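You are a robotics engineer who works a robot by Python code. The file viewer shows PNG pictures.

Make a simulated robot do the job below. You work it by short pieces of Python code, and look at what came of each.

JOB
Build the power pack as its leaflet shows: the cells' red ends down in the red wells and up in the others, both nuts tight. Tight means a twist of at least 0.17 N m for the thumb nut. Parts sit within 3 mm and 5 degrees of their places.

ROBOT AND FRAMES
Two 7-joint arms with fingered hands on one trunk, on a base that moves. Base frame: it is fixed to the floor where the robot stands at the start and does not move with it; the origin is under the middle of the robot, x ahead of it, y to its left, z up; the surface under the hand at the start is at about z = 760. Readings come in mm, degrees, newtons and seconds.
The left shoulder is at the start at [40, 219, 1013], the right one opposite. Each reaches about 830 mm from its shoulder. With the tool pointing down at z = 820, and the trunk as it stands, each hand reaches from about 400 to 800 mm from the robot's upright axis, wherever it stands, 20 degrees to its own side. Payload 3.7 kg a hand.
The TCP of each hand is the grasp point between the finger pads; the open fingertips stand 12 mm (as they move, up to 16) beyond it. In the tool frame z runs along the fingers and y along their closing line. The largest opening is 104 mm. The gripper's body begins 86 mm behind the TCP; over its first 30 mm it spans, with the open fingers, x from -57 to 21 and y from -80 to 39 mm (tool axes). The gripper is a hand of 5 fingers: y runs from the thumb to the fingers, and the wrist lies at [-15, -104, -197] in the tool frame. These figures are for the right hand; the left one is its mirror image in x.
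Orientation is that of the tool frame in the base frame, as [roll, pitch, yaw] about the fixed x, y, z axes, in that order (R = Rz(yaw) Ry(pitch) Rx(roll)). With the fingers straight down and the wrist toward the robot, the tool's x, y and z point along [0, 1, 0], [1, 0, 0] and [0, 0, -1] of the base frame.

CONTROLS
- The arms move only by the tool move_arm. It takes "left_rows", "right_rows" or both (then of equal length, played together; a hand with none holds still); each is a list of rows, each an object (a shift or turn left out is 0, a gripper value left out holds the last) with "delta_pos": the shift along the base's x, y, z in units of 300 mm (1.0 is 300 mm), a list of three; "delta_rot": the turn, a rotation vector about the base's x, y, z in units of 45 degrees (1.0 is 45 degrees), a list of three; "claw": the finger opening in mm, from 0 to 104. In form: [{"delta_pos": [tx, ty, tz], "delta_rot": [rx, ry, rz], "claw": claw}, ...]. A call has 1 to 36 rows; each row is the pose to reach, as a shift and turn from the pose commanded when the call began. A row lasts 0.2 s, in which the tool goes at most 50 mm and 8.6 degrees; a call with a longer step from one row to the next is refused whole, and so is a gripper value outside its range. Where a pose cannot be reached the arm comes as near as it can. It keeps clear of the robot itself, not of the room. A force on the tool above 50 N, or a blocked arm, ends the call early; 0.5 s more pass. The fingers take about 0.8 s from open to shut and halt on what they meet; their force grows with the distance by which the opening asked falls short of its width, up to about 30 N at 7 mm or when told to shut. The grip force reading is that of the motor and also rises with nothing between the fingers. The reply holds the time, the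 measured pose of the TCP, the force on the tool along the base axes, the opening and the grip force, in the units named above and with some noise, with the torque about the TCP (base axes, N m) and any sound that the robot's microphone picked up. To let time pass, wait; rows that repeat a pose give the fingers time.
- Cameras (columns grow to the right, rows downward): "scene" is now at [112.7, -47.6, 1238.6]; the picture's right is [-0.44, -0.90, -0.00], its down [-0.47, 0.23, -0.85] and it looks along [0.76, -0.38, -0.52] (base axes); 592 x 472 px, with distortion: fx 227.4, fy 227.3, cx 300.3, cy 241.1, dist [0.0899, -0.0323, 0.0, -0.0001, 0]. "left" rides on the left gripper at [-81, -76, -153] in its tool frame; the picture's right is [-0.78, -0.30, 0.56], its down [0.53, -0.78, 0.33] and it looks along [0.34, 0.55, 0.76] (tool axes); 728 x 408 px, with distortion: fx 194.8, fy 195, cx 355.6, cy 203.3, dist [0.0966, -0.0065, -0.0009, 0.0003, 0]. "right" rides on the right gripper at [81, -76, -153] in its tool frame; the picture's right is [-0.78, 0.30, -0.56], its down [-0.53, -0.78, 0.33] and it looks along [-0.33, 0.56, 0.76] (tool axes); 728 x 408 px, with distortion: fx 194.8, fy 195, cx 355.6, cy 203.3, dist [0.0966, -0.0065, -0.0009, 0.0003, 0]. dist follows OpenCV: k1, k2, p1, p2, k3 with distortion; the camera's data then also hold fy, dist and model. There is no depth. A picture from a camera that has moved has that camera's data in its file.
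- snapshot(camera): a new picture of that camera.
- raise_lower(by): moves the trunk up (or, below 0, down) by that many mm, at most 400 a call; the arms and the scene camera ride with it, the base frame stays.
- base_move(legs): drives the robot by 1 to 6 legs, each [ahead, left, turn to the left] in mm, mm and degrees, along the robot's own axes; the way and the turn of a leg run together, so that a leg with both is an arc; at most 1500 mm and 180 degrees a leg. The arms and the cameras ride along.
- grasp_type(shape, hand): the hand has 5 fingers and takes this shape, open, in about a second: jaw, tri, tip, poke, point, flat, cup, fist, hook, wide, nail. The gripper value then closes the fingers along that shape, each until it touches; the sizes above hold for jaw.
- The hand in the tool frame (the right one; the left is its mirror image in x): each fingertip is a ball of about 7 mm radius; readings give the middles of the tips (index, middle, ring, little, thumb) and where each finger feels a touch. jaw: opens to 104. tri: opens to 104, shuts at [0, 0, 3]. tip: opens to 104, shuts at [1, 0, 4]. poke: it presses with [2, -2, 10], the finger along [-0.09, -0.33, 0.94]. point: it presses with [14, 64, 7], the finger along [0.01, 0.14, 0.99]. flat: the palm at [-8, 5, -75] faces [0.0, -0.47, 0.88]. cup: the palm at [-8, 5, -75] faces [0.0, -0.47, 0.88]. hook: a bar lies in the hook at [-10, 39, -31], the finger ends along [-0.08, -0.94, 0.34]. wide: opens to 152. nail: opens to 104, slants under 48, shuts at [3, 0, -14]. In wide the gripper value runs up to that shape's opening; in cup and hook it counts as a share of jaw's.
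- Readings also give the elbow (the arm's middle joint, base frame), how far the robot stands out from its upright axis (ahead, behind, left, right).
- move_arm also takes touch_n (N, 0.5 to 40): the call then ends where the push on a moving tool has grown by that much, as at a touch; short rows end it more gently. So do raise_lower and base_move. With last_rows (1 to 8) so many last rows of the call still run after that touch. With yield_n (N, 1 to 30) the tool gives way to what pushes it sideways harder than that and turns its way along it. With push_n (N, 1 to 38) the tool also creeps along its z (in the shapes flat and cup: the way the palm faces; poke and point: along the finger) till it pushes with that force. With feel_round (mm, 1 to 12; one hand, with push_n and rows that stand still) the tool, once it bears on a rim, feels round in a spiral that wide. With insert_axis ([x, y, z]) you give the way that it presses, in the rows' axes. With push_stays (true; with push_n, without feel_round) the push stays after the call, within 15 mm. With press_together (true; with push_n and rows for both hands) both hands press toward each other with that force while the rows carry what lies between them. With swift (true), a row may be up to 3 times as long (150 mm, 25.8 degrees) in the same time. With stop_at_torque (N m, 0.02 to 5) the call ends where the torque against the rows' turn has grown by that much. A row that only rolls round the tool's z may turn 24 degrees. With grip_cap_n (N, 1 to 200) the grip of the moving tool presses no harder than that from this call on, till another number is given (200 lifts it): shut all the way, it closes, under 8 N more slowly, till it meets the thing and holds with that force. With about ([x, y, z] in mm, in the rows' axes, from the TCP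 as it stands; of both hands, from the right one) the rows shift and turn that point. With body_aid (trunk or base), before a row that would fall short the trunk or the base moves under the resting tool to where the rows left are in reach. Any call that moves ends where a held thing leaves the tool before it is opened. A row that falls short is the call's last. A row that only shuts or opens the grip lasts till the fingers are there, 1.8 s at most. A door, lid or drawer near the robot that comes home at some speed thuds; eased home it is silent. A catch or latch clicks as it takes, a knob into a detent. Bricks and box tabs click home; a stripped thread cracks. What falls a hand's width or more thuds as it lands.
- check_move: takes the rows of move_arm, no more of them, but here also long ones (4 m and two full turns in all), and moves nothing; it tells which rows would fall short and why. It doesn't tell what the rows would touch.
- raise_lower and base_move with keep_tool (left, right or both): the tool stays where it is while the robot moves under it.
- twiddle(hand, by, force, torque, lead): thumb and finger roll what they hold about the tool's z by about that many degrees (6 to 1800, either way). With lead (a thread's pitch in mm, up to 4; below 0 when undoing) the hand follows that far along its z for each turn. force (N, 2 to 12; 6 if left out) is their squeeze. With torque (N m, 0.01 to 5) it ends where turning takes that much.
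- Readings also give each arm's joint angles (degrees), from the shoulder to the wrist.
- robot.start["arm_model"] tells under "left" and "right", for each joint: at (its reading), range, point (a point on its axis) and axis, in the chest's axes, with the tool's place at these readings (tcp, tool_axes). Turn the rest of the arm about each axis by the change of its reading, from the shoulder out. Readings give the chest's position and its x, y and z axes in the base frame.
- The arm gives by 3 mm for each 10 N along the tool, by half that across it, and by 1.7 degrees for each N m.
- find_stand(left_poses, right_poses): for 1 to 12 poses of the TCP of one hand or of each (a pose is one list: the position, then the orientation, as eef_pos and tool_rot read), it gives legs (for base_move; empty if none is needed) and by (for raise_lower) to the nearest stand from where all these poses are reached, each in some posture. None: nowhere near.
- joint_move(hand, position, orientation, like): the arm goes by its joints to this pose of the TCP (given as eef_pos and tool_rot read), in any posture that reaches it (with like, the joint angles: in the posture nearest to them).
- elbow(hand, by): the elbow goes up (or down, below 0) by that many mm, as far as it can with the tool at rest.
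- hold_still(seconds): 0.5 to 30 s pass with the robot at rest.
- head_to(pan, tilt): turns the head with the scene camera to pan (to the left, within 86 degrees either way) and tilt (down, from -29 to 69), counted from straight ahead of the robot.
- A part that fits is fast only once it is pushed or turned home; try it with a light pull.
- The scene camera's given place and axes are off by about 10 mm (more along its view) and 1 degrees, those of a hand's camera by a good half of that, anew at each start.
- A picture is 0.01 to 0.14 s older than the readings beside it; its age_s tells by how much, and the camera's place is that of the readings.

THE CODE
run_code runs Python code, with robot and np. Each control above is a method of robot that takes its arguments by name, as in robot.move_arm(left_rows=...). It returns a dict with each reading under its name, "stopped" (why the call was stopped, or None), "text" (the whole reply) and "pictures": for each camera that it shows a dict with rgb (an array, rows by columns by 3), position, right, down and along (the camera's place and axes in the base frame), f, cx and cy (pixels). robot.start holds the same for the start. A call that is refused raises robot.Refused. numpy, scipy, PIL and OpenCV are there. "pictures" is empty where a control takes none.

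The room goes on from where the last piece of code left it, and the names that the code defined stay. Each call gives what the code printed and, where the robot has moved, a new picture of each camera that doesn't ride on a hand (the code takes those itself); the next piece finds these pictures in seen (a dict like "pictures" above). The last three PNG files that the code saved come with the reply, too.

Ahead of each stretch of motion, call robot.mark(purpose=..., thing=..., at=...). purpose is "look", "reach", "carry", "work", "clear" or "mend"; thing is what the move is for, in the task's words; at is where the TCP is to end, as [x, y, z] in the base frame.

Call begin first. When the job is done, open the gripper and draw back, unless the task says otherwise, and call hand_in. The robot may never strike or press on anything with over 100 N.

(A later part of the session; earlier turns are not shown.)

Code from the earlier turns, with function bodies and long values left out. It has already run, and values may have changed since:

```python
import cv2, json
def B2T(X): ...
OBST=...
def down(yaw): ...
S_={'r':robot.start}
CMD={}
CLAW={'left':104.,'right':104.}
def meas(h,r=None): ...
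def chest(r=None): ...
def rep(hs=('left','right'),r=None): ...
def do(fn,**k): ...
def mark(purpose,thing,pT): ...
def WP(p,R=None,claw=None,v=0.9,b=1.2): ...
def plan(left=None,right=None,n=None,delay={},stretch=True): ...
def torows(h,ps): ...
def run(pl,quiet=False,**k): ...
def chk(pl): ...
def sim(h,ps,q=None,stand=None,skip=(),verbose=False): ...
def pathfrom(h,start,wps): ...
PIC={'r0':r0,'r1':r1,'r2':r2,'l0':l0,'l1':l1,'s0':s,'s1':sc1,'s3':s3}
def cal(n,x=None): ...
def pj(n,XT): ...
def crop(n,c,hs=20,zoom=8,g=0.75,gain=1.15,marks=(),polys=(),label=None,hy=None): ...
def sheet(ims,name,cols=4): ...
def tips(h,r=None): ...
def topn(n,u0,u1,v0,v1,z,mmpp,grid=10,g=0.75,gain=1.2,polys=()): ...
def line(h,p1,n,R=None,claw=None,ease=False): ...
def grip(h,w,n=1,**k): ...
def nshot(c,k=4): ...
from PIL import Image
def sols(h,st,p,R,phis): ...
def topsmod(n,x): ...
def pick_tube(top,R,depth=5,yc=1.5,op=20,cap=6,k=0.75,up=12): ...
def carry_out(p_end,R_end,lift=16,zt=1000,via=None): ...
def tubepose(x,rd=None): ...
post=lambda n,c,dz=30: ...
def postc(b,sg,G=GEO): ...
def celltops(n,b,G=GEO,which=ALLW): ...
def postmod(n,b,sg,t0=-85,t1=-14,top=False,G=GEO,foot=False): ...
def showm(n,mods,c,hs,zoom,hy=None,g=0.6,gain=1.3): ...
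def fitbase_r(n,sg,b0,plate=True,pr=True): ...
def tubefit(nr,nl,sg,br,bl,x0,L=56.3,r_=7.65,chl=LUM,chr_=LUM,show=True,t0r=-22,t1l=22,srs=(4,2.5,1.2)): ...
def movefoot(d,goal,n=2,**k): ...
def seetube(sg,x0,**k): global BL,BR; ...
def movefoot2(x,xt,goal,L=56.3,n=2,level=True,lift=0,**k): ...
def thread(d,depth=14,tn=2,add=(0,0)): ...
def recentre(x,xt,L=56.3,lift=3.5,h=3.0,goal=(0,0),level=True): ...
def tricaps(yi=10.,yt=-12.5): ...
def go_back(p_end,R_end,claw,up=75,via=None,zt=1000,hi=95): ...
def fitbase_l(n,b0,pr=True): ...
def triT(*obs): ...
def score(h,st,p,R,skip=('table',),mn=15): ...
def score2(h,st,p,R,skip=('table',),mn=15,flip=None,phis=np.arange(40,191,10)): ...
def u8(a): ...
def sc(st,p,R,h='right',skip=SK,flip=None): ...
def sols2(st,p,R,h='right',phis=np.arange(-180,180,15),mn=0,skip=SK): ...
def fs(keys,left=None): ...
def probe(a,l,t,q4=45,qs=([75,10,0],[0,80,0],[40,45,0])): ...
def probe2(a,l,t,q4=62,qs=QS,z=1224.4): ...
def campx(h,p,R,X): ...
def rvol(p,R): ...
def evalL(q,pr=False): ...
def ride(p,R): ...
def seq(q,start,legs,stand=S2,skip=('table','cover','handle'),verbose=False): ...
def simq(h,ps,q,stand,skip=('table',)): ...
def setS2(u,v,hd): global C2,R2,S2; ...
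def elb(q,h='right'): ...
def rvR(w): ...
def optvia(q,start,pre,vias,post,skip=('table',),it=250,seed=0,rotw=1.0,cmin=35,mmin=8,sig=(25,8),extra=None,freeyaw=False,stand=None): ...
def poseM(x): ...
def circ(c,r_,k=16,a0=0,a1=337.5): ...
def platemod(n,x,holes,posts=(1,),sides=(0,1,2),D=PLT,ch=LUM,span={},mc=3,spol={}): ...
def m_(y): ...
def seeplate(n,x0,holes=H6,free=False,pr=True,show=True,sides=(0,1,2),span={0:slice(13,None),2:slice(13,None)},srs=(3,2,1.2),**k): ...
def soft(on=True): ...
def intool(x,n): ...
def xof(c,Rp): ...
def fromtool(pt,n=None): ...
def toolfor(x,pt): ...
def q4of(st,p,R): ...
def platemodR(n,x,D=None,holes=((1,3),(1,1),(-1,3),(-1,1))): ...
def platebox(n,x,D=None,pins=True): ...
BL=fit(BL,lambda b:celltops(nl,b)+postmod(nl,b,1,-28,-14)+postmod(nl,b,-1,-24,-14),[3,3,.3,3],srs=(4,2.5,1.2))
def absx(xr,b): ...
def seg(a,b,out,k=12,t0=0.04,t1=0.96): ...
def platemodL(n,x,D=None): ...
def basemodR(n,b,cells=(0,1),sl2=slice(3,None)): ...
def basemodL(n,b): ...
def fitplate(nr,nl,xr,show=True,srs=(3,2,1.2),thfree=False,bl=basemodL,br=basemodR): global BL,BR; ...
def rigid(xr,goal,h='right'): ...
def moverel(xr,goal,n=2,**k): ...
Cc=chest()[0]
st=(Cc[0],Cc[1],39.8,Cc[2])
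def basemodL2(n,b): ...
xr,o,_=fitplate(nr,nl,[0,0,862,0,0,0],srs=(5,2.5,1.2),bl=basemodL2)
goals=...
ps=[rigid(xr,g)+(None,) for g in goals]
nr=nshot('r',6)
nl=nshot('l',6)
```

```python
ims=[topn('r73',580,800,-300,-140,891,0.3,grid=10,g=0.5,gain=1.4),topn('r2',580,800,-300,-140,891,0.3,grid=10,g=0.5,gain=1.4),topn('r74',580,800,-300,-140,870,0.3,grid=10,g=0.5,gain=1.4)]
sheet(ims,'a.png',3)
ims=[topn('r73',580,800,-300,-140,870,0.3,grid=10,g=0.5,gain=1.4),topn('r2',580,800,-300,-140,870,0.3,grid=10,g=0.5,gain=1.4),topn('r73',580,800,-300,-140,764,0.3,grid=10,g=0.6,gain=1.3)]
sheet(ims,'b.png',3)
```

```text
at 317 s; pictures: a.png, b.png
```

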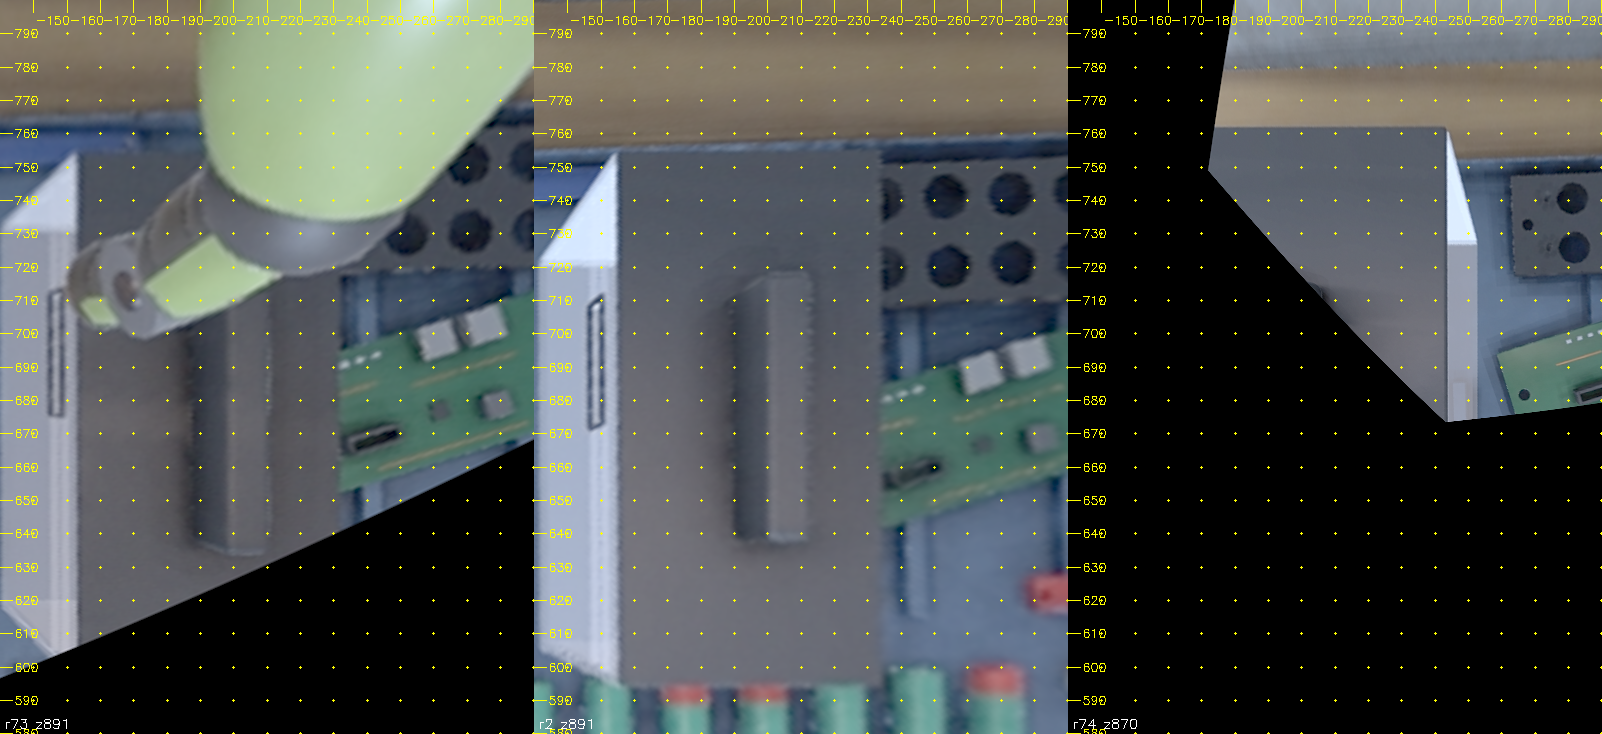

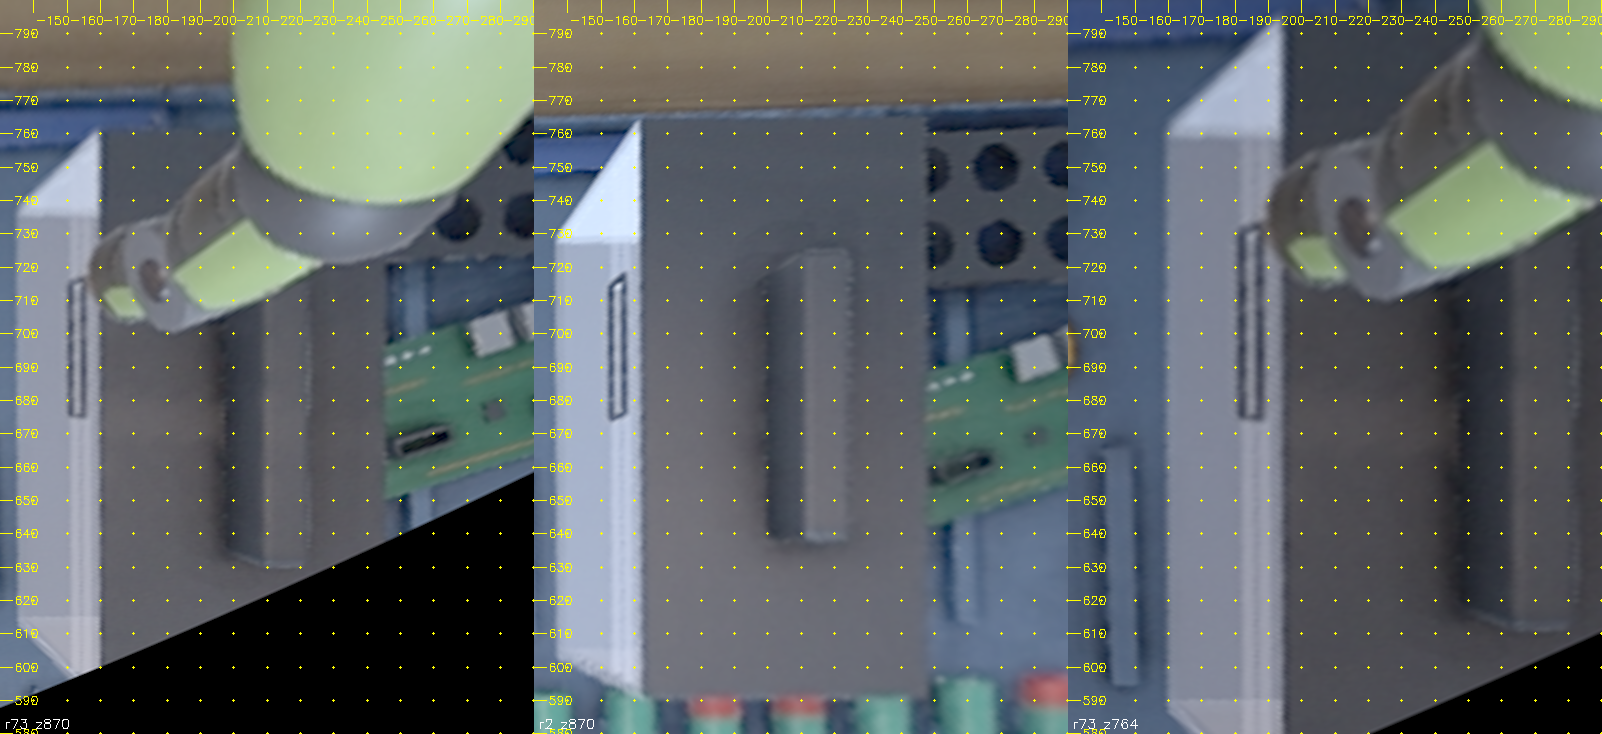

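```python
q0=np.array(S_['r']['right_joint angles']);p0,R0_=CMD['right']
pre=[WP(p0+[0,-1,50],v=0.5,b=0.3)]
Rc_=down(-90);pc_=np.array([676,-214,925.])
post_=[WP(pc_+[3,15,35],Rc_,40,v=0.8),WP(pc_,Rc_,40,v=0.5)]
res=[]
for seed,v in ((0,[((700,300,950),down(-20)),((740,20,990),down(-60))]),(1,[((720,280,1000),down(-10)),((760,0,1050),down(-50))])):
    w=optvia(q0,CMD['right'],pre,v,post_,seed=seed,it=150,mmin=0,cmin=40,skip=('table','cover','handle'),freeyaw=True);res.append(w)
    ps=pathfrom('right',CMD['right'],w);q1=sim('right',ps,skip=('table','cover','handle'),verbose=4)
    w2=[WP(pc_-[0,0,39],Rc_),WP(pc_+[0,3,25],Rc_,v=0.5,b=0.3),WP((705,-30,960),down(-65)),WP((735,170,955),down(-25)),WP((783,340,935),down(0)),WP((785,375,883),down(0),v=0.4)]
    ps2=pathfrom('right',ps[-1][:2],w2);q2=sim('right',ps2,q1,skip=('table','cover','handle'),verbose=4)
```

```text
cost 23.3 rows 21 clr 72 m 1 err 0.1 dq 14 ([83, 102, -104, 113, 61, -100, 144], 104) [[659, 281, 883, 0, 0, -5], [674, 31, 924, 1, -1, 1]]
    0 [638.7 498.5 847.8] [ 67 -15 -75  24  23 -76  88] phi 65 105 bin14 err 0.0
    4 [648.9 388.1 884.4] [  62   11  -72   71   24 -103  103] phi 64 117 leaf1 err 0.0
    8 [662.7 216.9 893.2] [  73   39  -92  101   49 -107  136] phi 89 117 leaf1 err 0.0
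    12 [672.9  47.3 921.1] [  81   65 -101  118   59 -107  151] phi 98 129 leaf1 err 0.1
    16 [ 677.2 -111.9  946.3] [  84   90 -100  120   62 -107  148] phi 99 97 shelf5 err 0.0
    20 [ 676. -214.  925.] [  82  102 -104  112   61  -99  144] phi 105 70 shelf5 err 0.0
 sim right 21 rows: clr 70 shelf5 @20 lim 1@12 err 0.1 dq 14 end [82, 102, -104, 112, 61, -99, 144] phi 105
    0 [ 676.  -214.   913.2] [  81  101 -105  112   60  -97  145] phi 106 72 shelf5 err 0.0
    4 [ 688.4 -133.3  954.3] [  84   93  -99  117   62 -107  144] phi 99 90 shelf5 err 0.0
    8 [714.6  33.9 958.4] [  91   68 -105  114   60 -105  137] phi 99 120 wall16 err 0.0
    12 [741.3 189.5 952.2] [  91   48 -105  100   54  -92  118] phi 100 118 wall15 err 0.0
    16 [782.7 350.2 914.3] [  85   24 -104   64   54  -71   93] phi 102 72 wall15 err 0.0
 sim right 19 rows: clr 70 shelf5 @2 lim 1@6 err 1.7 dq 12 end [81, 17, -104, 52, 54, -67, 90] phi 102
cost 23.6 rows 21 clr 61 m 1 err 0.1 dq 13 ([69, 102, -93, 113, 63, -97, 145], 108) [[702, 283, 891, 1, -1, -13], [692, 5, 932, 6, 3, -18]]
    0 [638.7 498.5 847.9] [ 67 -15 -75  24  23 -76  88] phi 65 105 bin14 err 0.0
    4 [670.2 391.6 888.7] [ 63  12 -72  69  24 -99 100] phi 65 118 leaf1 err 0.0
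    8 [700.  222.8 900.1] [  66   40  -80   96   41 -107  125] phi 81 105 leaf1 err 0.0
    12 [693.7  51.9 925.4] [  72   66  -86  112   60 -107  146] phi 92 121 wall16 err 0.0
    16 [ 684.6 -111.5  948.2] [  70   91  -85  117   65 -106  147] phi 99 95 shelf5 err 0.0
    20 [ 676. -214.  925.] [ 67 101 -91 112  63 -96 146] phi 108 59 shelf5 err 0.0
 sim right 21 rows: clr 59 shelf5 @19 lim 1@9 err 0.1 dq 14 end [67, 101, -91, 112, 63, -96, 146] phi 108
    0 [ 676.  -214.   913.2] [ 66 100 -92 112  62 -95 147] phi 110 62 shelf5 err 0.0
    4 [ 688.4 -133.3  954.3] [  70   93  -85  117   62 -106  144] phi 100 87 shelf5 err 0.0
    8 [714.6  33.9 958.4] [  93   68 -107  114   60 -104  138] phi 99 120 wall16 err 0.0
    12 [741.3 189.5 952.2] [  92   48 -106  100   55  -91  118] phi 101 118 wall15 err 0.0
    16 [782.7 350.2 914.3] [  86   24 -105   64   55  -70   93] phi 103 72 wall15 err 0.0
 sim right 19 rows: clr 57 shelf5 @2 lim 2@6 err 4.0 dq 48 end [82, 17, -105, 52, 55, -66, 90] phi 103
at 317 s; pictures: none, as the robot has not moved
```

```python
mark('clear','top plate',(637,499,886))
r=grip('right',70);print(r.get('right_touch'))
w=[WP(p0+[0,-1,52],v=0.55,b=0.3),WP((670,290,915),down(-20)),WP((680,20,940),down(-60))]+post_
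ps=plan(right=w)['right'];sim('right',ps,skip=('table','cover','handle'))
ck=robot.check_move(right_rows=torows('right',ps))['text'];print(ck[:60])
if 'every row is in reach' in ck:
    mark('reach','cover',(676,-214,886))
    r=run({'right':ps})
    n=nshot('r',6);nl=nshot('l',6);print(n,nl)
    sheet([topn(n,580,800,-300,-140,891,0.25,grid=10,g=0.5,gain=1.4),topn(n,580,800,-300,-140,870,0.25,grid=10,g=0.5,gain=1.4)],'a.png',2)
    Image.fromarray(u8(PIC[n]['rgb'])).resize((1456,816),Image.LANCZOS).save('b.png')
    sheet([crop(nl,pj(nl,[636,470,830])[0],85,7,hy=70,g=0.55,polys=platebox(nl,absx([0,0,835.5,0,0,0],BL)))],'c.png',1)
```

```text
t 318.4 chest [ 138.7  102.  1224.5] hd 39.8 ['left_mean force: [0.1, 0.12, 0.14]', 'right_mean force: [-0.15, 0.03, 0.15]', "right joints allow a turn about the tool's z of: [0.0, -100.0]"]
  right [637.3 500.3 837.2] err [-1.4  1.5  0.9] [-0.3 -0.   0.4] F [0.4 0.7 0. ] w 67.4 g 0.0 | q [67, -18, -75, 17, 23, -72, 87] phi 65 clr 97 bin14
None
 sim right 21 rows: clr 48 shelf5 @19 lim 1@16 err 0.4 dq 42 end [50, 102, -77, 113, 65, -93, 147] phi 113
every row is in reach
right fingertips at the last pose, as 
t 323.8 chest [ 140.3   98.1 1223. ] hd 39.8 ["right joints allow a turn about the tool's z of: [40.0, -360.0]"]
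  right [ 677.1 -211.6  925.9] err [1.1 2.4 0.9] [-0.1  0.2  0.2] F [-0.7 -0.2  0.3] w 41.5 g 0.1 | q [75, 101, -97, 113, 62, -99, 145] phi 106 clr 67 shelf5
r83 l118
at 324 s; pictures: scene, a.png, b.png, c.png
```

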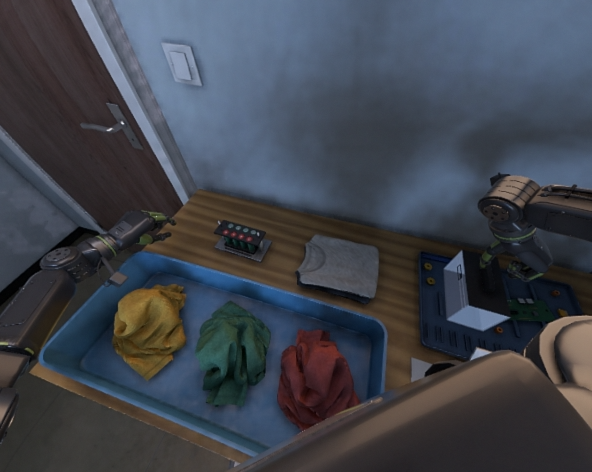

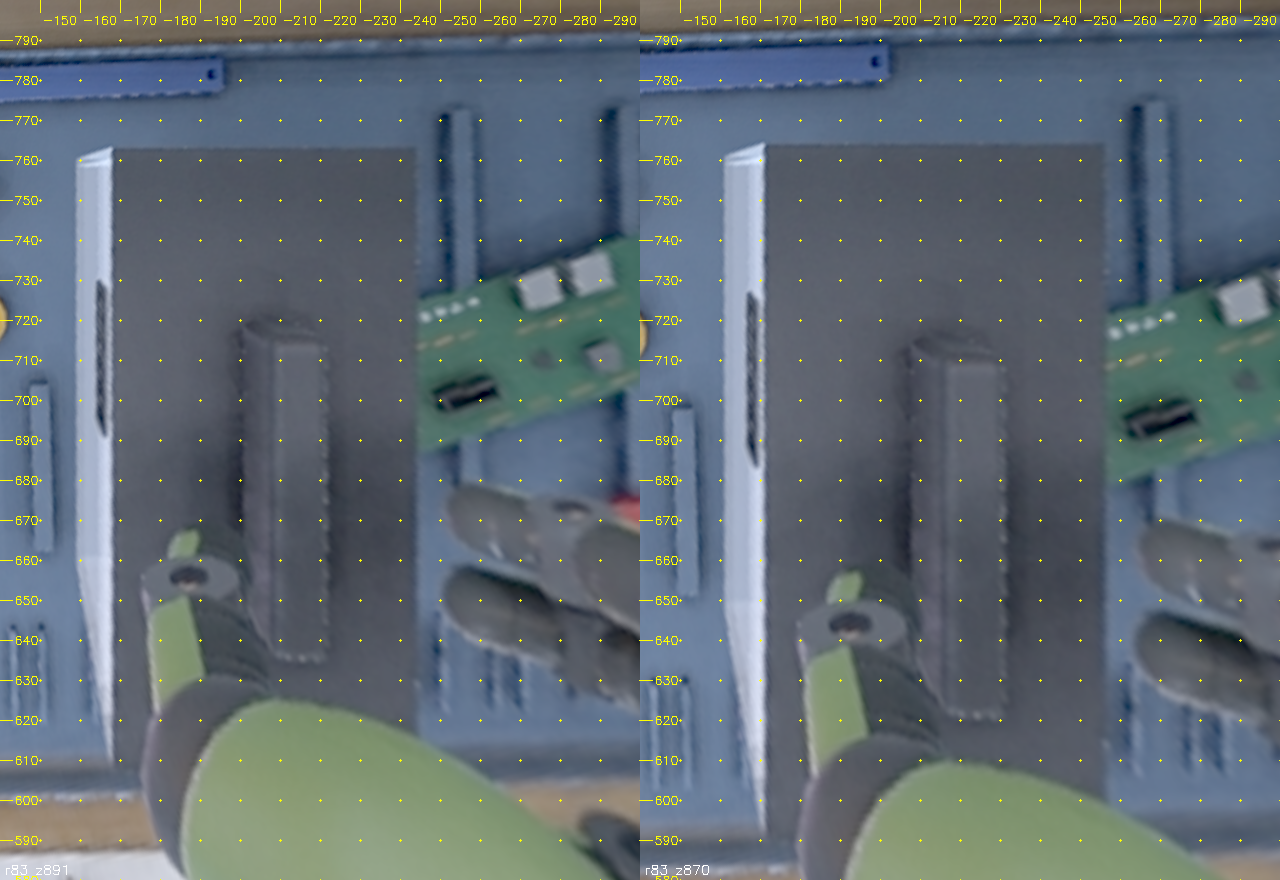

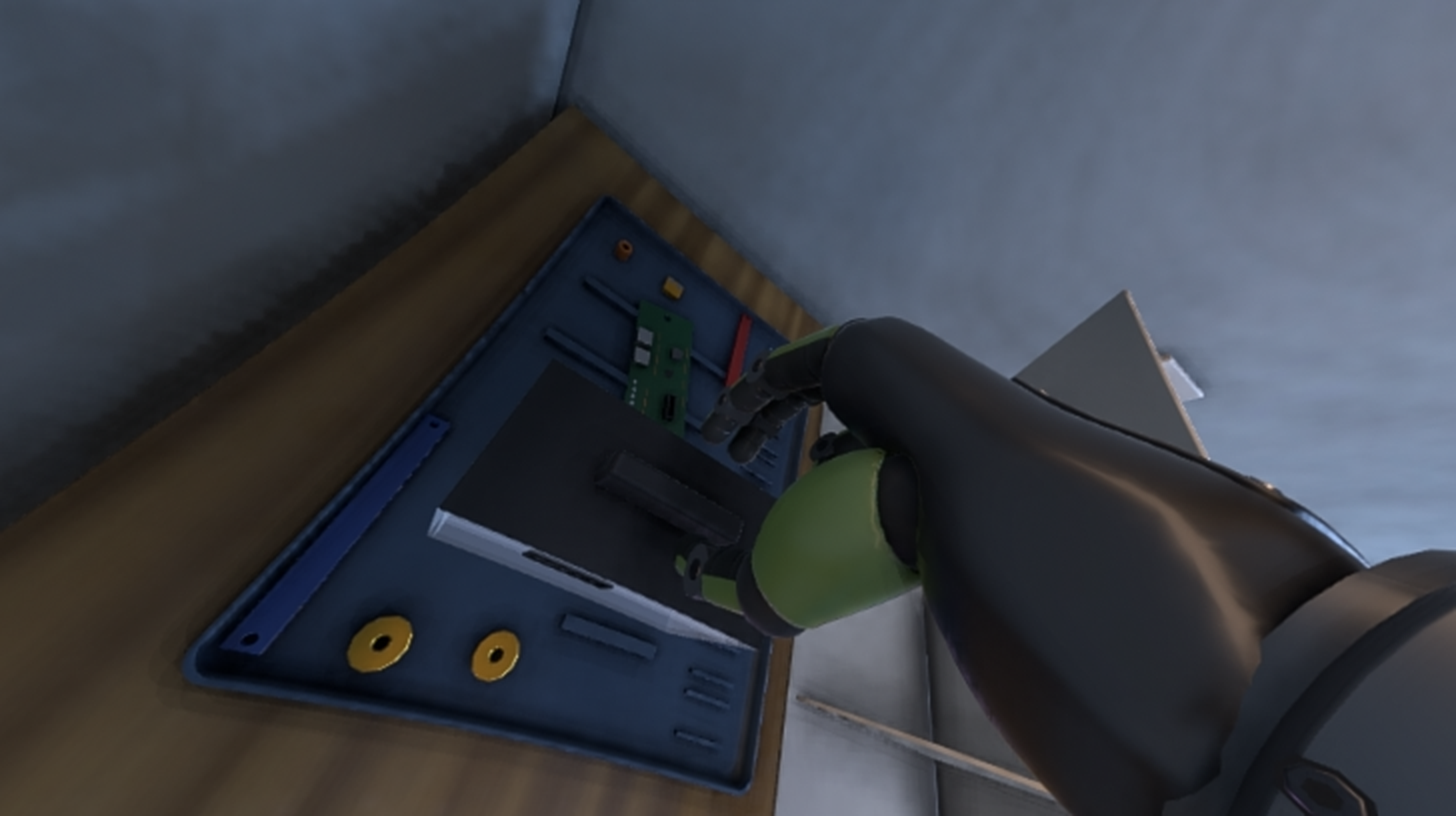

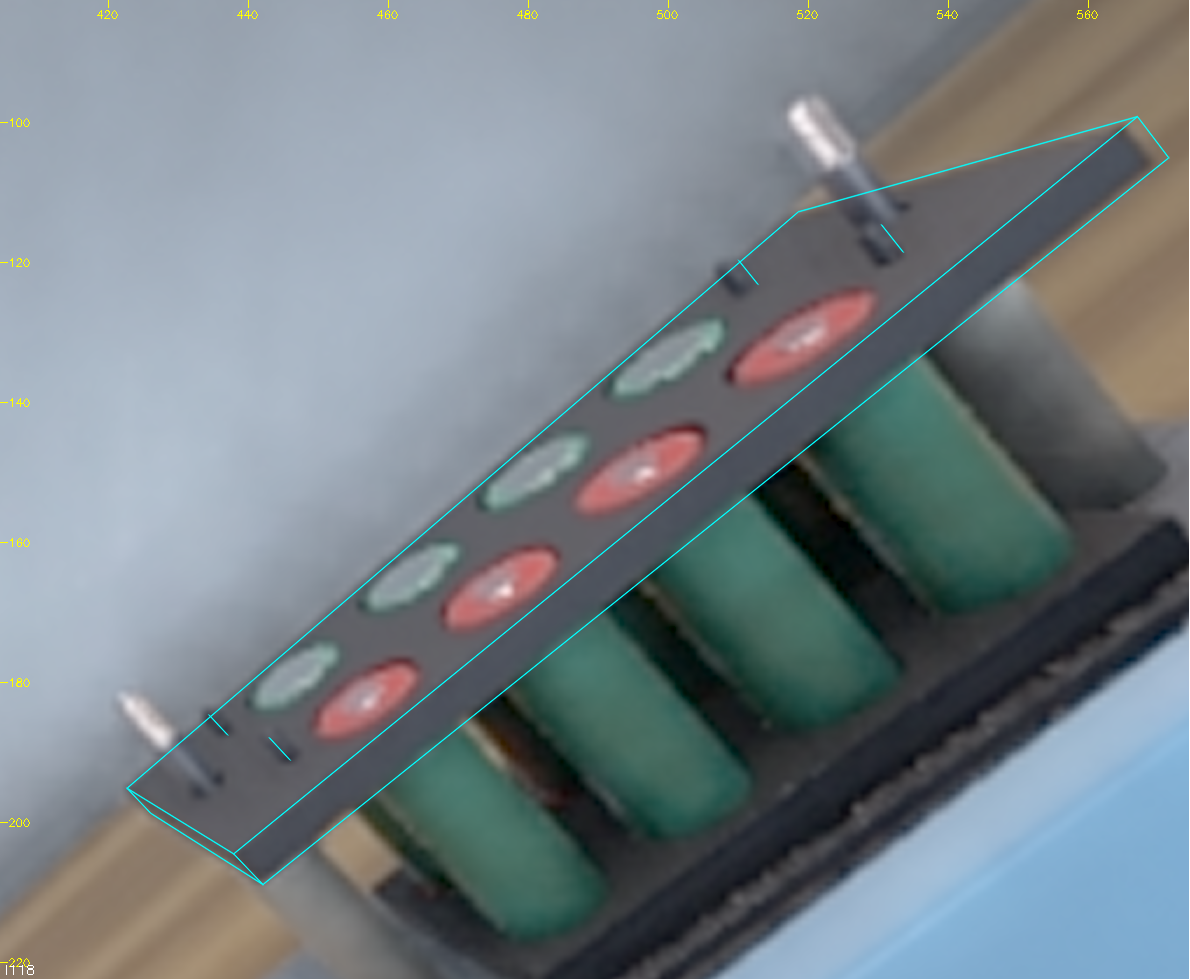

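```python
sheet([crop('r83',(165,275),75,8,hy=75,g=0.55,gain=1.4)],'a.png',1)
sheet([topn('r83',670,825,-260,-85,767,0.16,grid=10,g=0.55,gain=1.4)],'b.png',1)
print(B2T(cal('r83')['position']))
```

```text
[ 754.9 -142.2 1066.8]
at 324 s; pictures: a.png, b.png
```

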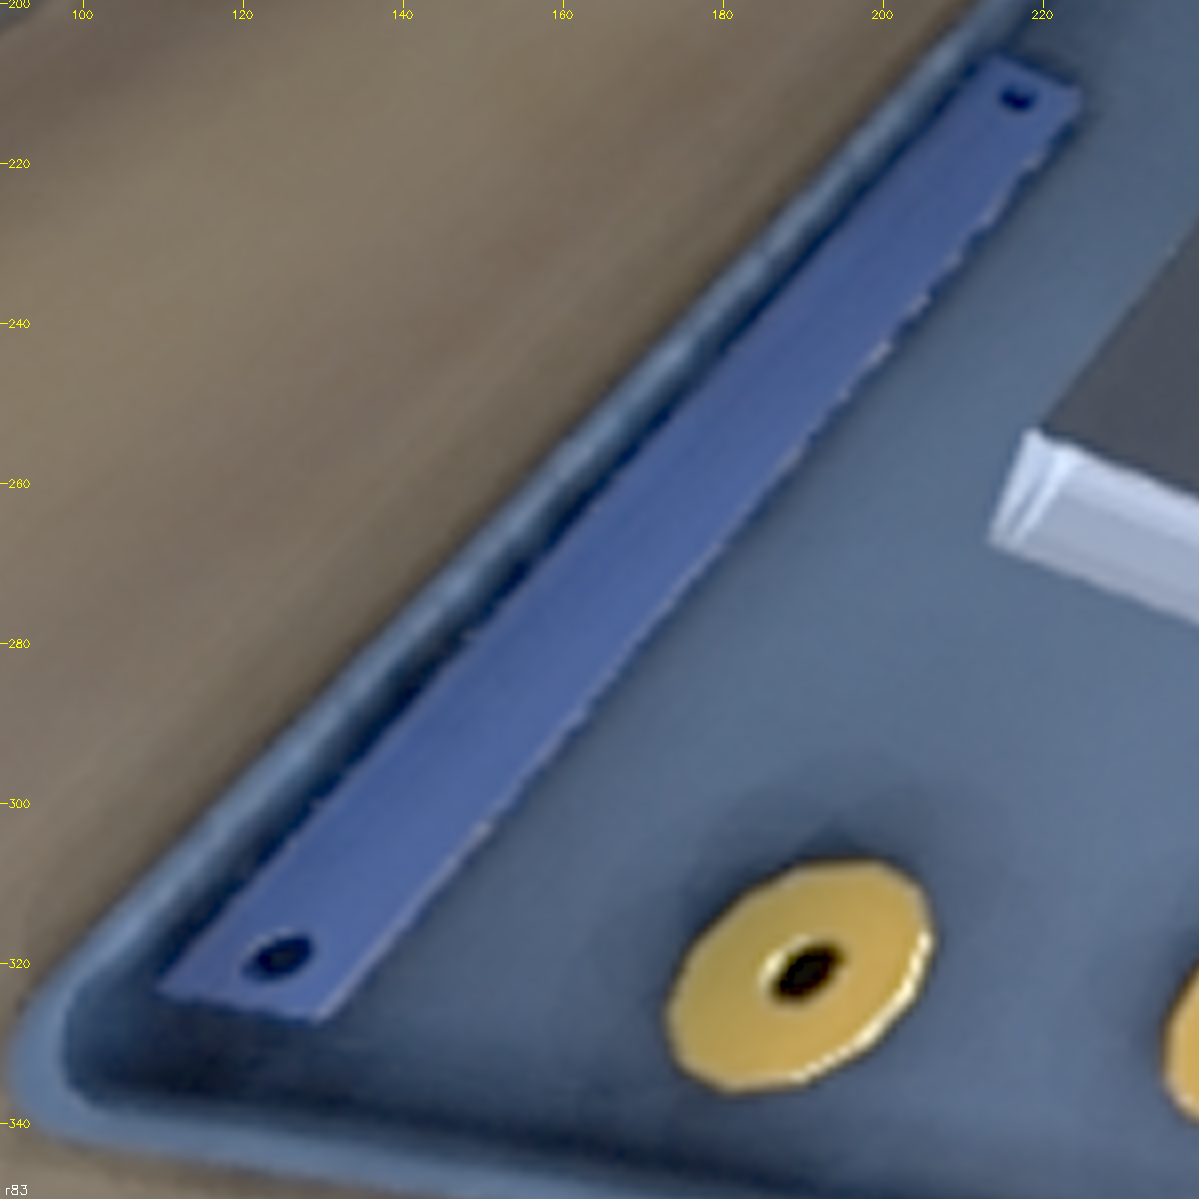

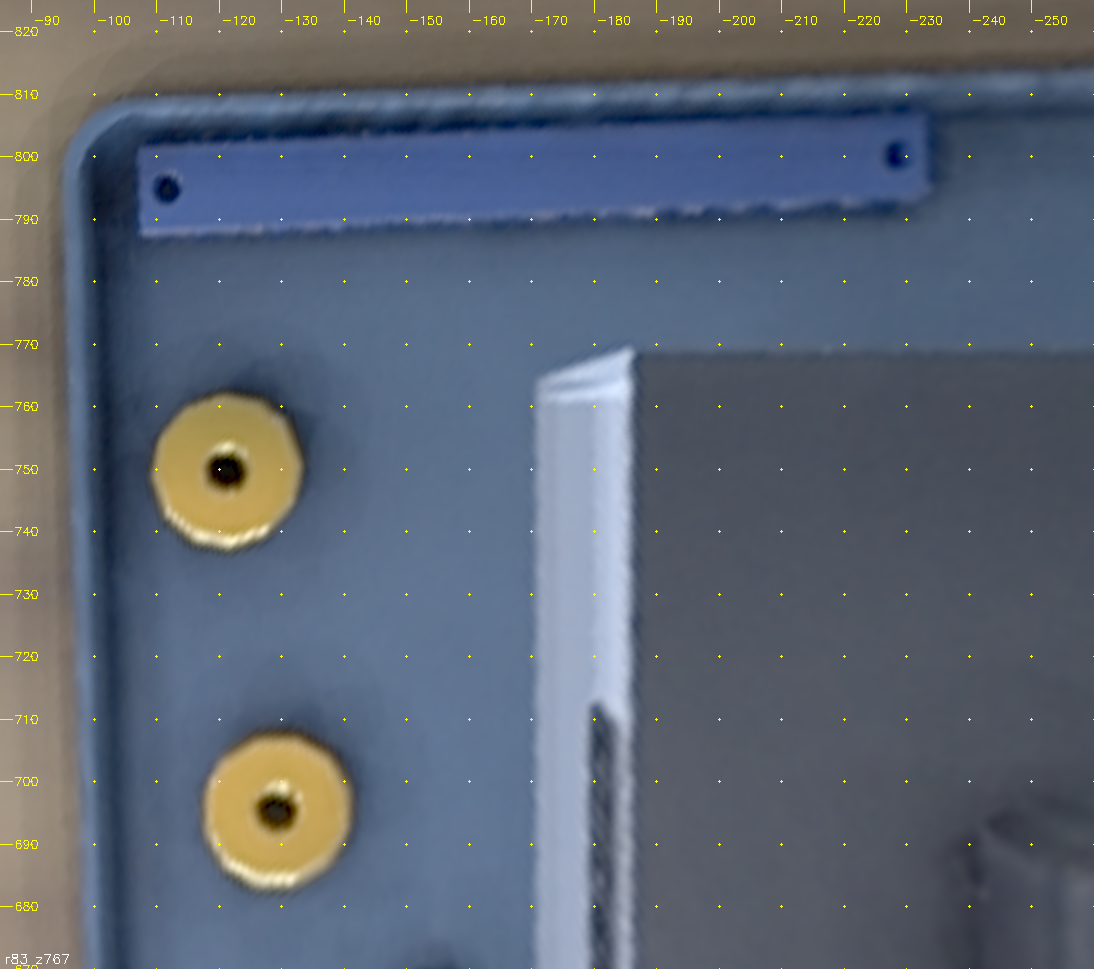

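```python
e=(CMD['right'][0]-meas('right')[0])*0.6;g=np.array([677,-213.8,887.])
r=run(plan(right=[WP(g+e+[0,0,18],Rc_,32,v=0.45,b=0.1),WP(g+e,Rc_,v=0.2)]),touch_n=4)
r=grip('right',0,grip_cap_n=14);print(tips('right').round(1),r.get('right_touch'))
```

```text
t 325.7 chest [ 140.5   98.2 1223. ] hd 39.8 ["right joints allow a turn about the tool's z of: [40.0, -360.0]"]
  right [ 675.6 -213.4  886. ] err [-0.7  1.8 -0.5] [-0.1  0.4  0.2] F [ 0.7  0.6 -0.5] w 33.7 g 0.0 | q [71, 98, -101, 110, 61, -93, 148] phi 111 clr 46 handle15
t 327.2 chest [ 140.4   98.1 1223. ] hd 39.8 ['left_mean force: [0.0, 0.18, 0.13]', 'right_mean force: [0.2, 0.01, 0.21]', 'right_touch: [[7.7, 7.5, 4.2], [-8.8, 6.9, 2.9], -, -, [-0.7, -7.6, 2.8]]', "right joints allow a turn about the tool's z of: [40.0, -360.0]"]
  right [ 675.6 -213.2  886.3] err [-0.7  2.1 -0.2] [-0.   0.3  0.2] F [-0.1 -0.5 -0.9] w 11.3 g 14.4 | q [71, 98, -101, 110, 61, -93, 148] phi 111 clr 46 handle15
[[ 683.  -225.2  881.9]
 [ 666.5 -225.   882.6]
 [ 651.2 -206.1  943.9]
 [ 638.5 -205.6  950.6]
 [ 675.9 -200.4  883.7]] [[7.7, 7.5, 4.2], [-8.8, 6.9, 2.9], None, None, [-0.7, -7.6, 2.8]]
at 327 s; pictures: scene
```

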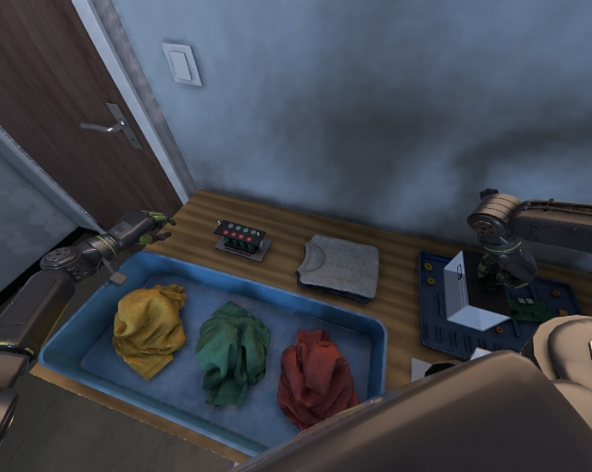

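```python
p0,R0_=CMD['right'];Rp_=down(-0.7);pk=np.array([785,373,892.])
w=[WP(p0+[0,0,14],v=0.3,b=0.15),WP(p0+[2,4,62],v=0.6,b=0.5),WP((705,-20,950),down(-62)),WP((735,175,945),down(-22)),WP(pk+[-2,-25,36],Rp_,v=0.7),WP(pk,Rp_,v=0.4)]
ps=plan(right=w)['right'];sim('right',ps,skip=('table','cover','handle'))
ck=robot.check_move(right_rows=torows('right',ps))['text'];print(ck[:60])
if 'every row is in reach' in ck:
    mark('carry','cover',(785,373,883))
    r=run({'right':ps});print(r.get('right_touch'))
    nr=nshot('r',4);nl=nshot('l',4);print(nr,nl)
    sheet([u8(cv2.resize(PIC[k]['rgb'],None,fx=1.6,fy=1.6)) for k in (nr,nl)],'a.png',1)
```

```text
sim right 19 rows: clr 66 shelf5 @1 lim 1@4 err 0.1 dq 12 end [82, 17, -102, 53, 53, -69, 90] phi 100
every row is in reach
right fingertips at the last pose, as 
t 332.1 chest [ 141.6  100.7 1222.9] hd 39.8 ['right_touch: [[7.9, 6.0, 3.4], [-8.6, 7.6, 3.2], -, -, [-0.2, -7.1, 2.8]]', "right joints allow a turn about the tool's z of: [30.0, -90.0]"]
  right [785.  375.  892.4] err [-0.   2.   0.4] [-0.2 -0.3  0.3] F [ 0.3 -0.5 -2.9] w 11.0 g 13.7 | q [78, 18, -94, 54, 46, -72, 88] phi 92 clr 71 wall15
[[7.9, 6.0, 3.4], [-8.6, 7.6, 3.2], None, None, [-0.2, -7.1, 2.8]]
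r84 l119
at 332 s; pictures: scene, a.png
```

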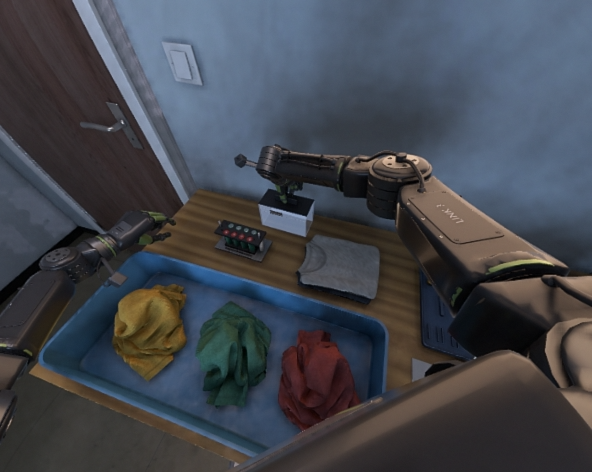

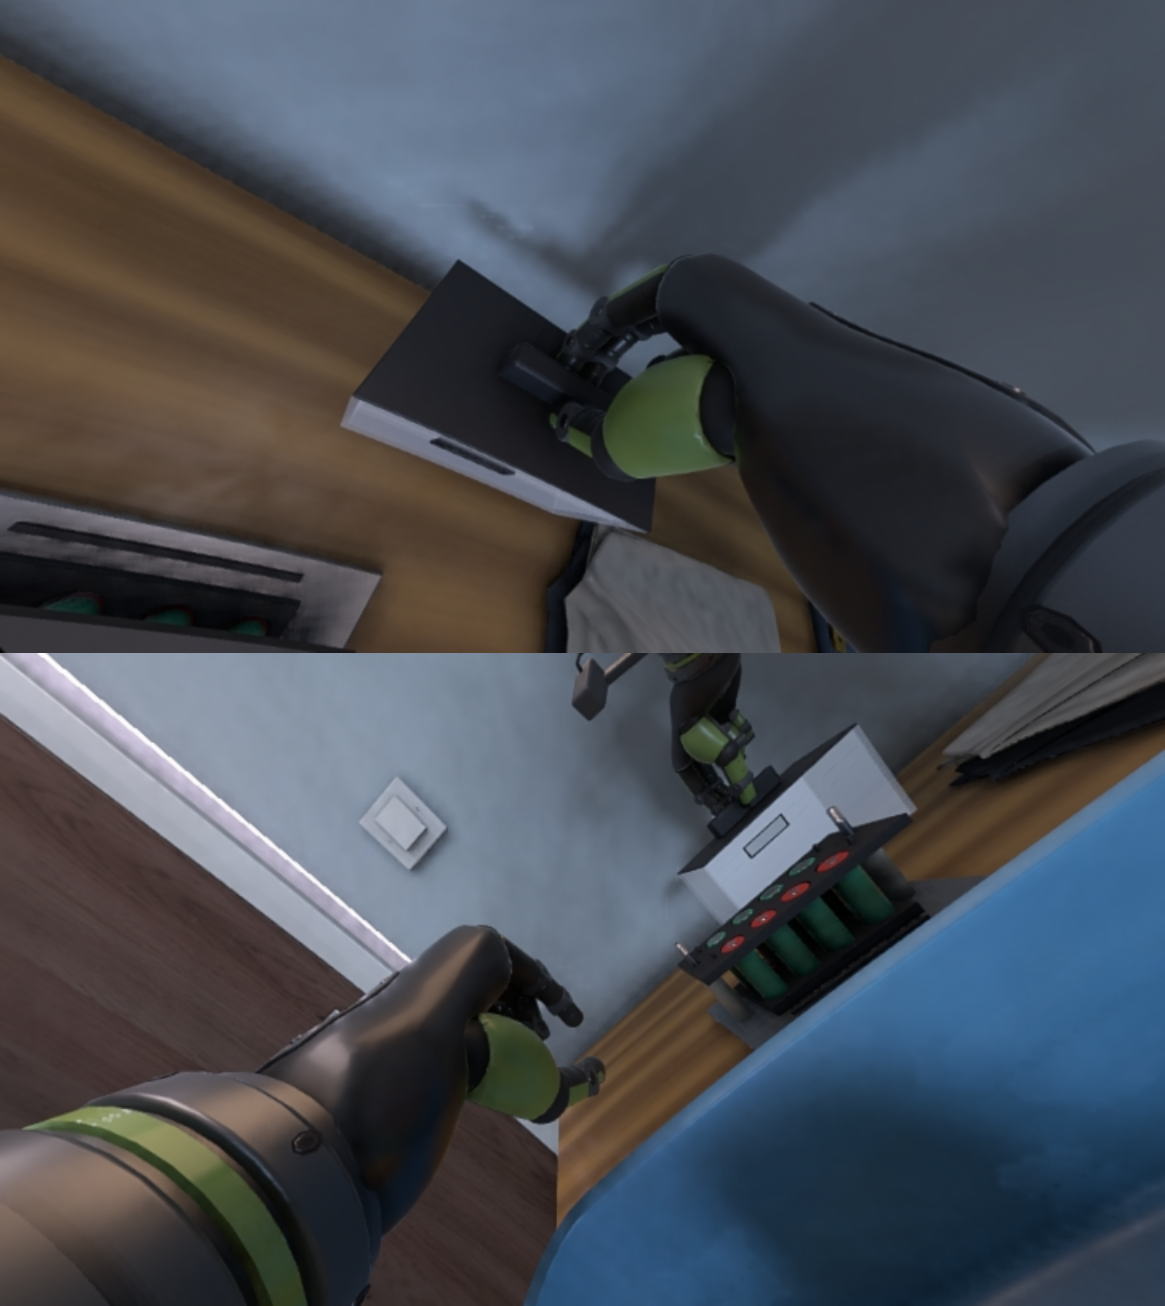

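```python
r=run(line('right',CMD['right'][0]+[0,-1,-13],4),touch_n=3.5)
if r['right_force'][2]>-1.2:
    mark('clear','cover',(783,365,935))
    p0=CMD['right'][0].copy();PCOV=meas('right')
    r=grip('right',36)
    r=run(plan(right=[WP(p0+[0,0,28],v=0.5,b=0.2),WP(p0+[-4,-45,62],claw=60,v=0.8)]))
    r=do('grasp_type',shape='nail',hand='right');rep(('right',));print(r['right_fingertips'])
    nl=nshot('l',6);nr=nshot('r',4)
    sheet([crop(nl,pj(nl,meas('right')[0]+[0,0,20])[0],50,9,g=0.6),crop(nr,(360,240),100,4.5,g=0.6)],'a.png',2)
```

```text
STOPPED: stopped in row 4 (right hand): the force on the tool changed by as much as was asked; the commanded pose now lies on the row's line, as far along as the tool got
t 333.6 chest [ 141.4  100.6 1222.9] hd 39.8 ['right_touch: [[9.3, 7.2, 2.6], [-9.1, 7.0, 2.8], -, -, [0.3, -7.1, 3.0]]', "right joints allow a turn about the tool's z of: [30.0, -90.0]", "stopped in row 4 (right hand): the force on the tool changed by as much as was asked; the commanded pose now lies on the row's line, as far along as the tool got"]
  right [784.3 374.7 882.2] err [0. 0. 0.] [0. 0. 0.] F [ 0.5  0.4 -0.8] w 11.0 g 14.3 | q [77, 18, -94, 53, 46, -72, 88] phi 91 clr 72 wall15
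t 335.1 chest [ 141.2  100.6 1222.9] hd 39.8 ['left_mean force: [-0.11, 0.11, -0.01]', 'right_mean force: [0.02, 0.15, -0.17]', "right joints allow a turn about the tool's z of: [30.0, -90.0]"]
  right [784.5 374.7 882. ] err [ 0.2 -0.  -0.2] [0. 0. 0.] F [-0.3  0.1  0.2] w 37.9 g 0.0 | q [77, 18, -94, 53, 46, -71, 88] phi 91 clr 71 wall15
t 336.4 chest [ 141.3  100.2 1222.9] hd 39.8 ["right joints allow a turn about the tool's z of: [50.0, -110.0]"]
  right [780.5 327.4 945.2] err [ 0.2 -2.4  1. ] [ 0.1 -0.1 -0.1] F [ 0.2  0.7 -0.7] w 58.1 g 0.0 | q [82, 30, -91, 73, 47, -80, 89] phi 90 clr 76 wall15
t 337.3 chest [ 141.3  100.2 1222.9] hd 39.8 []
  right [780.3 327.5 945. ] err [ 0.  -2.2  0.8] [-0.  -0.1 -0.1] F [-0.8  0.1  0. ] w 91.8 g 0.1 | q [82, 30, -91, 73, 47, -80, 89] phi 90 clr 75 wall15
[[0.4, 58.4, 2.1], [-9.5, -2.9, -46.4], [-25.3, -6.2, -55.2], [-35.9, -7.1, -62.3], [-0.3, -59.1, 2.8]]
Traceback (most recent call last):
  File "code259", line 9, in <module>
    sheet([crop(nl,pj(nl,meas('right')[0]+[0,0,20])[0],50,9,g=0.6),crop(nr,(360,240),100,4.5,g=0.6)],'a.png',2)
                                                                   ~~~~^^^^^^^^^^^^^^^^^^^^^^^^^^^^
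  File "code29", line 14, in crop
    im=cv2.warpAffine(np.asarray(p['rgb'],np.float32),M,(2*hs*zoom,2*hy*zoom),flags=cv2.INTER_CUBIC);im=gam(im,g,gain).astype(np.uint8).copy()
cv2.error: OpenCV(4.12.0) :-1: error: (-5:Bad argument) in function 'warpAffine'
> Overload resolution failed:
>  - Can't parse 'dsize'. Sequence item with index 0 has a wrong type
>  - Can't parse 'dsize'. Sequence item with index 0 has a wrong type
at 338 s; pictures: scene
```

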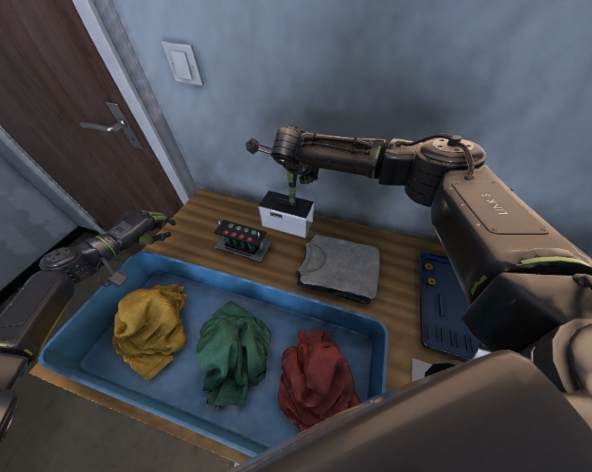

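```python
OBST['cover']=([738,284,700],[830,462,868]);OBST['handle']=([775,332,700],[795,416,892]);OBST['pack']=([600,400,700],[672,565,862])
CLAW['right']=104.
q0=np.array(S_['r']['right_joint angles']);Rb=down(2.7)
w=[WP((772,60,915),Rb,70),WP((763.5,-160,850),Rb,52),WP((763.5,-171.5,797),Rb,52,v=0.5)]
ps=plan(right=w)['right'];q1=sim('right',ps,skip=('table',),verbose=2)
ps2=pathfrom('right',ps[-1][:2],[WP((735,-205,777)),WP((765,-202,760)),WP((765,-202,800)),WP((740,-120,900)),WP((680,200,935),down(0)),WP((652,440,900),down(-0.7)),WP((651,482,850),down(-0.7))])
q2=sim('right',ps2,q1,skip=('table',),verbose=2)
```

```text
0 [779.9 318.5 943. ] [ 81  32 -91  75  47 -80  89] phi 90 76 wall15 err 0.0
    2 [777.7 247.9 935.3] [ 80  45 -92  89  45 -79  91] phi 92 77 wall15 err 0.0
    4 [775.2 163.5 926.2] [ 78  60 -93 101  43 -75  90] phi 94 80 wall15 err 0.1
    6 [772.5  79.2 915.8] [ 76  74 -94 109  41 -68  87] phi 98 82 wall15 err 0.1
    8 [769.6  -3.3 896.3] [ 72  87 -97 111  39 -57  84] phi 105 85 wall15 err 0.0
    10 [766.4 -84.8 872.2] [  68   96 -101  109   36  -43   81] phi 113 80 shelf5 err 0.1
    12 [ 763.7 -158.   834.7] [  65  100 -108  101   30  -28   85] phi 125 69 shelf5 err 0.0
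    14 [ 763.5 -171.5  797. ] [  66   95 -116   95   19  -23   99] phi 132 85 shelf5 err 0.0
 sim right 15 rows: clr 69 shelf5 @11 lim 24@14 err 0.2 dq 9 end [66, 95, -116, 95, 19, -23, 99] phi 132
    0 [ 756.7 -179.5  792.2] [  66   96 -118   95   14  -22  103] phi 133 83 shelf5 err 0.0
    2 [ 765.  -202.   781.5] [  66   95 -121   89   10  -17  108] phi 137 88 shelf5 err 0.1
    4 [ 751.8 -158.8  852.7] [  62  103 -104  105   32  -30   83] phi 124 55 shelf5 err 0.0
    6 [734.8 -90.5 900.4] [ 65 103 -95 118  37 -46  82] phi 113 56 shelf5 err 0.0
    8 [718.8  -6.7 912.4] [ 67  92 -92 124  36 -63  89] phi 104 93 shelf5 err 0.0
    10 [702.9  77.6 921.6] [ 70  77 -90 124  37 -78  96] phi 97 124 leaf1 err 0.1
    12 [687.2 162.  930.4] [ 73  61 -88 119  39 -89 102] phi 91 117 leaf1 err 0.0
    14 [674.5 247.2 928. ] [ 74  45 -88 108  40 -94 105] phi 87 116 leaf1 err 0.0
    16 [664.6 332.  915.7] [ 74  29 -88  92  40 -94 105] phi 84 122 cover15 err 0.0
    18 [655.  416.3 900.6] [ 74  13 -88  71  39 -90 102] phi 83 89 pack15 err 0.0
    20 [651.2 474.5 858.9] [ 72  -3 -89  44  38 -80  97] phi 82 47 pack15 err 0.0
 sim right 22 rows: clr 38 pack15 @21 lim 11@21 err 0.1 dq 18 end [71, -6, -90, 38, 38, -77, 95] phi 82
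at 338 s; pictures: none, as the robot has not moved
```

```python
mark('reach','blue bar',(763.5,-171.5,778))
r=run({'right':ps});print(r['right_fingertips'],tips('right').round(1))
n=nshot('r',6);print(n)
Image.fromarray(topn(n,670,825,-280,-85,767,0.17,grid=10,g=0.55,gain=1.4)).save('a.png')
Image.fromarray(u8(PIC[n]['rgb'])).resize((1456,816),Image.LANCZOS).save('b.png')
```

```text
t 342.2 chest [ 140.2   97.7 1221.1] hd 39.8 ["right joints allow a turn about the tool's z of: [180.0, -20.0]"]
  right [ 763.2 -173.4  796.9] err [-0.3 -1.9 -0.1] [ 0.2  0.1 -0.1] F [-1.1  0.8  0.3] w 52.9 g 0.1 | q [64, 96, -114, 95, 20, -23, 97] phi 131 clr 83 shelf5
[[1.6, 32.5, -10.4], [-9.0, -3.9, -46.6], [-25.3, -6.2, -55.2], [-35.9, -7.1, -62.3], [0.7, -34.1, -10.4]] [[ 795.6 -170.3  807.2]
 [ 759.8 -182.7  843.5]
 [ 758.3 -199.1  852. ]
 [ 757.9 -209.8  859.1]
 [ 729.1 -174.2  807.4]]
r86
at 342 s; pictures: scene, a.png, b.png
```

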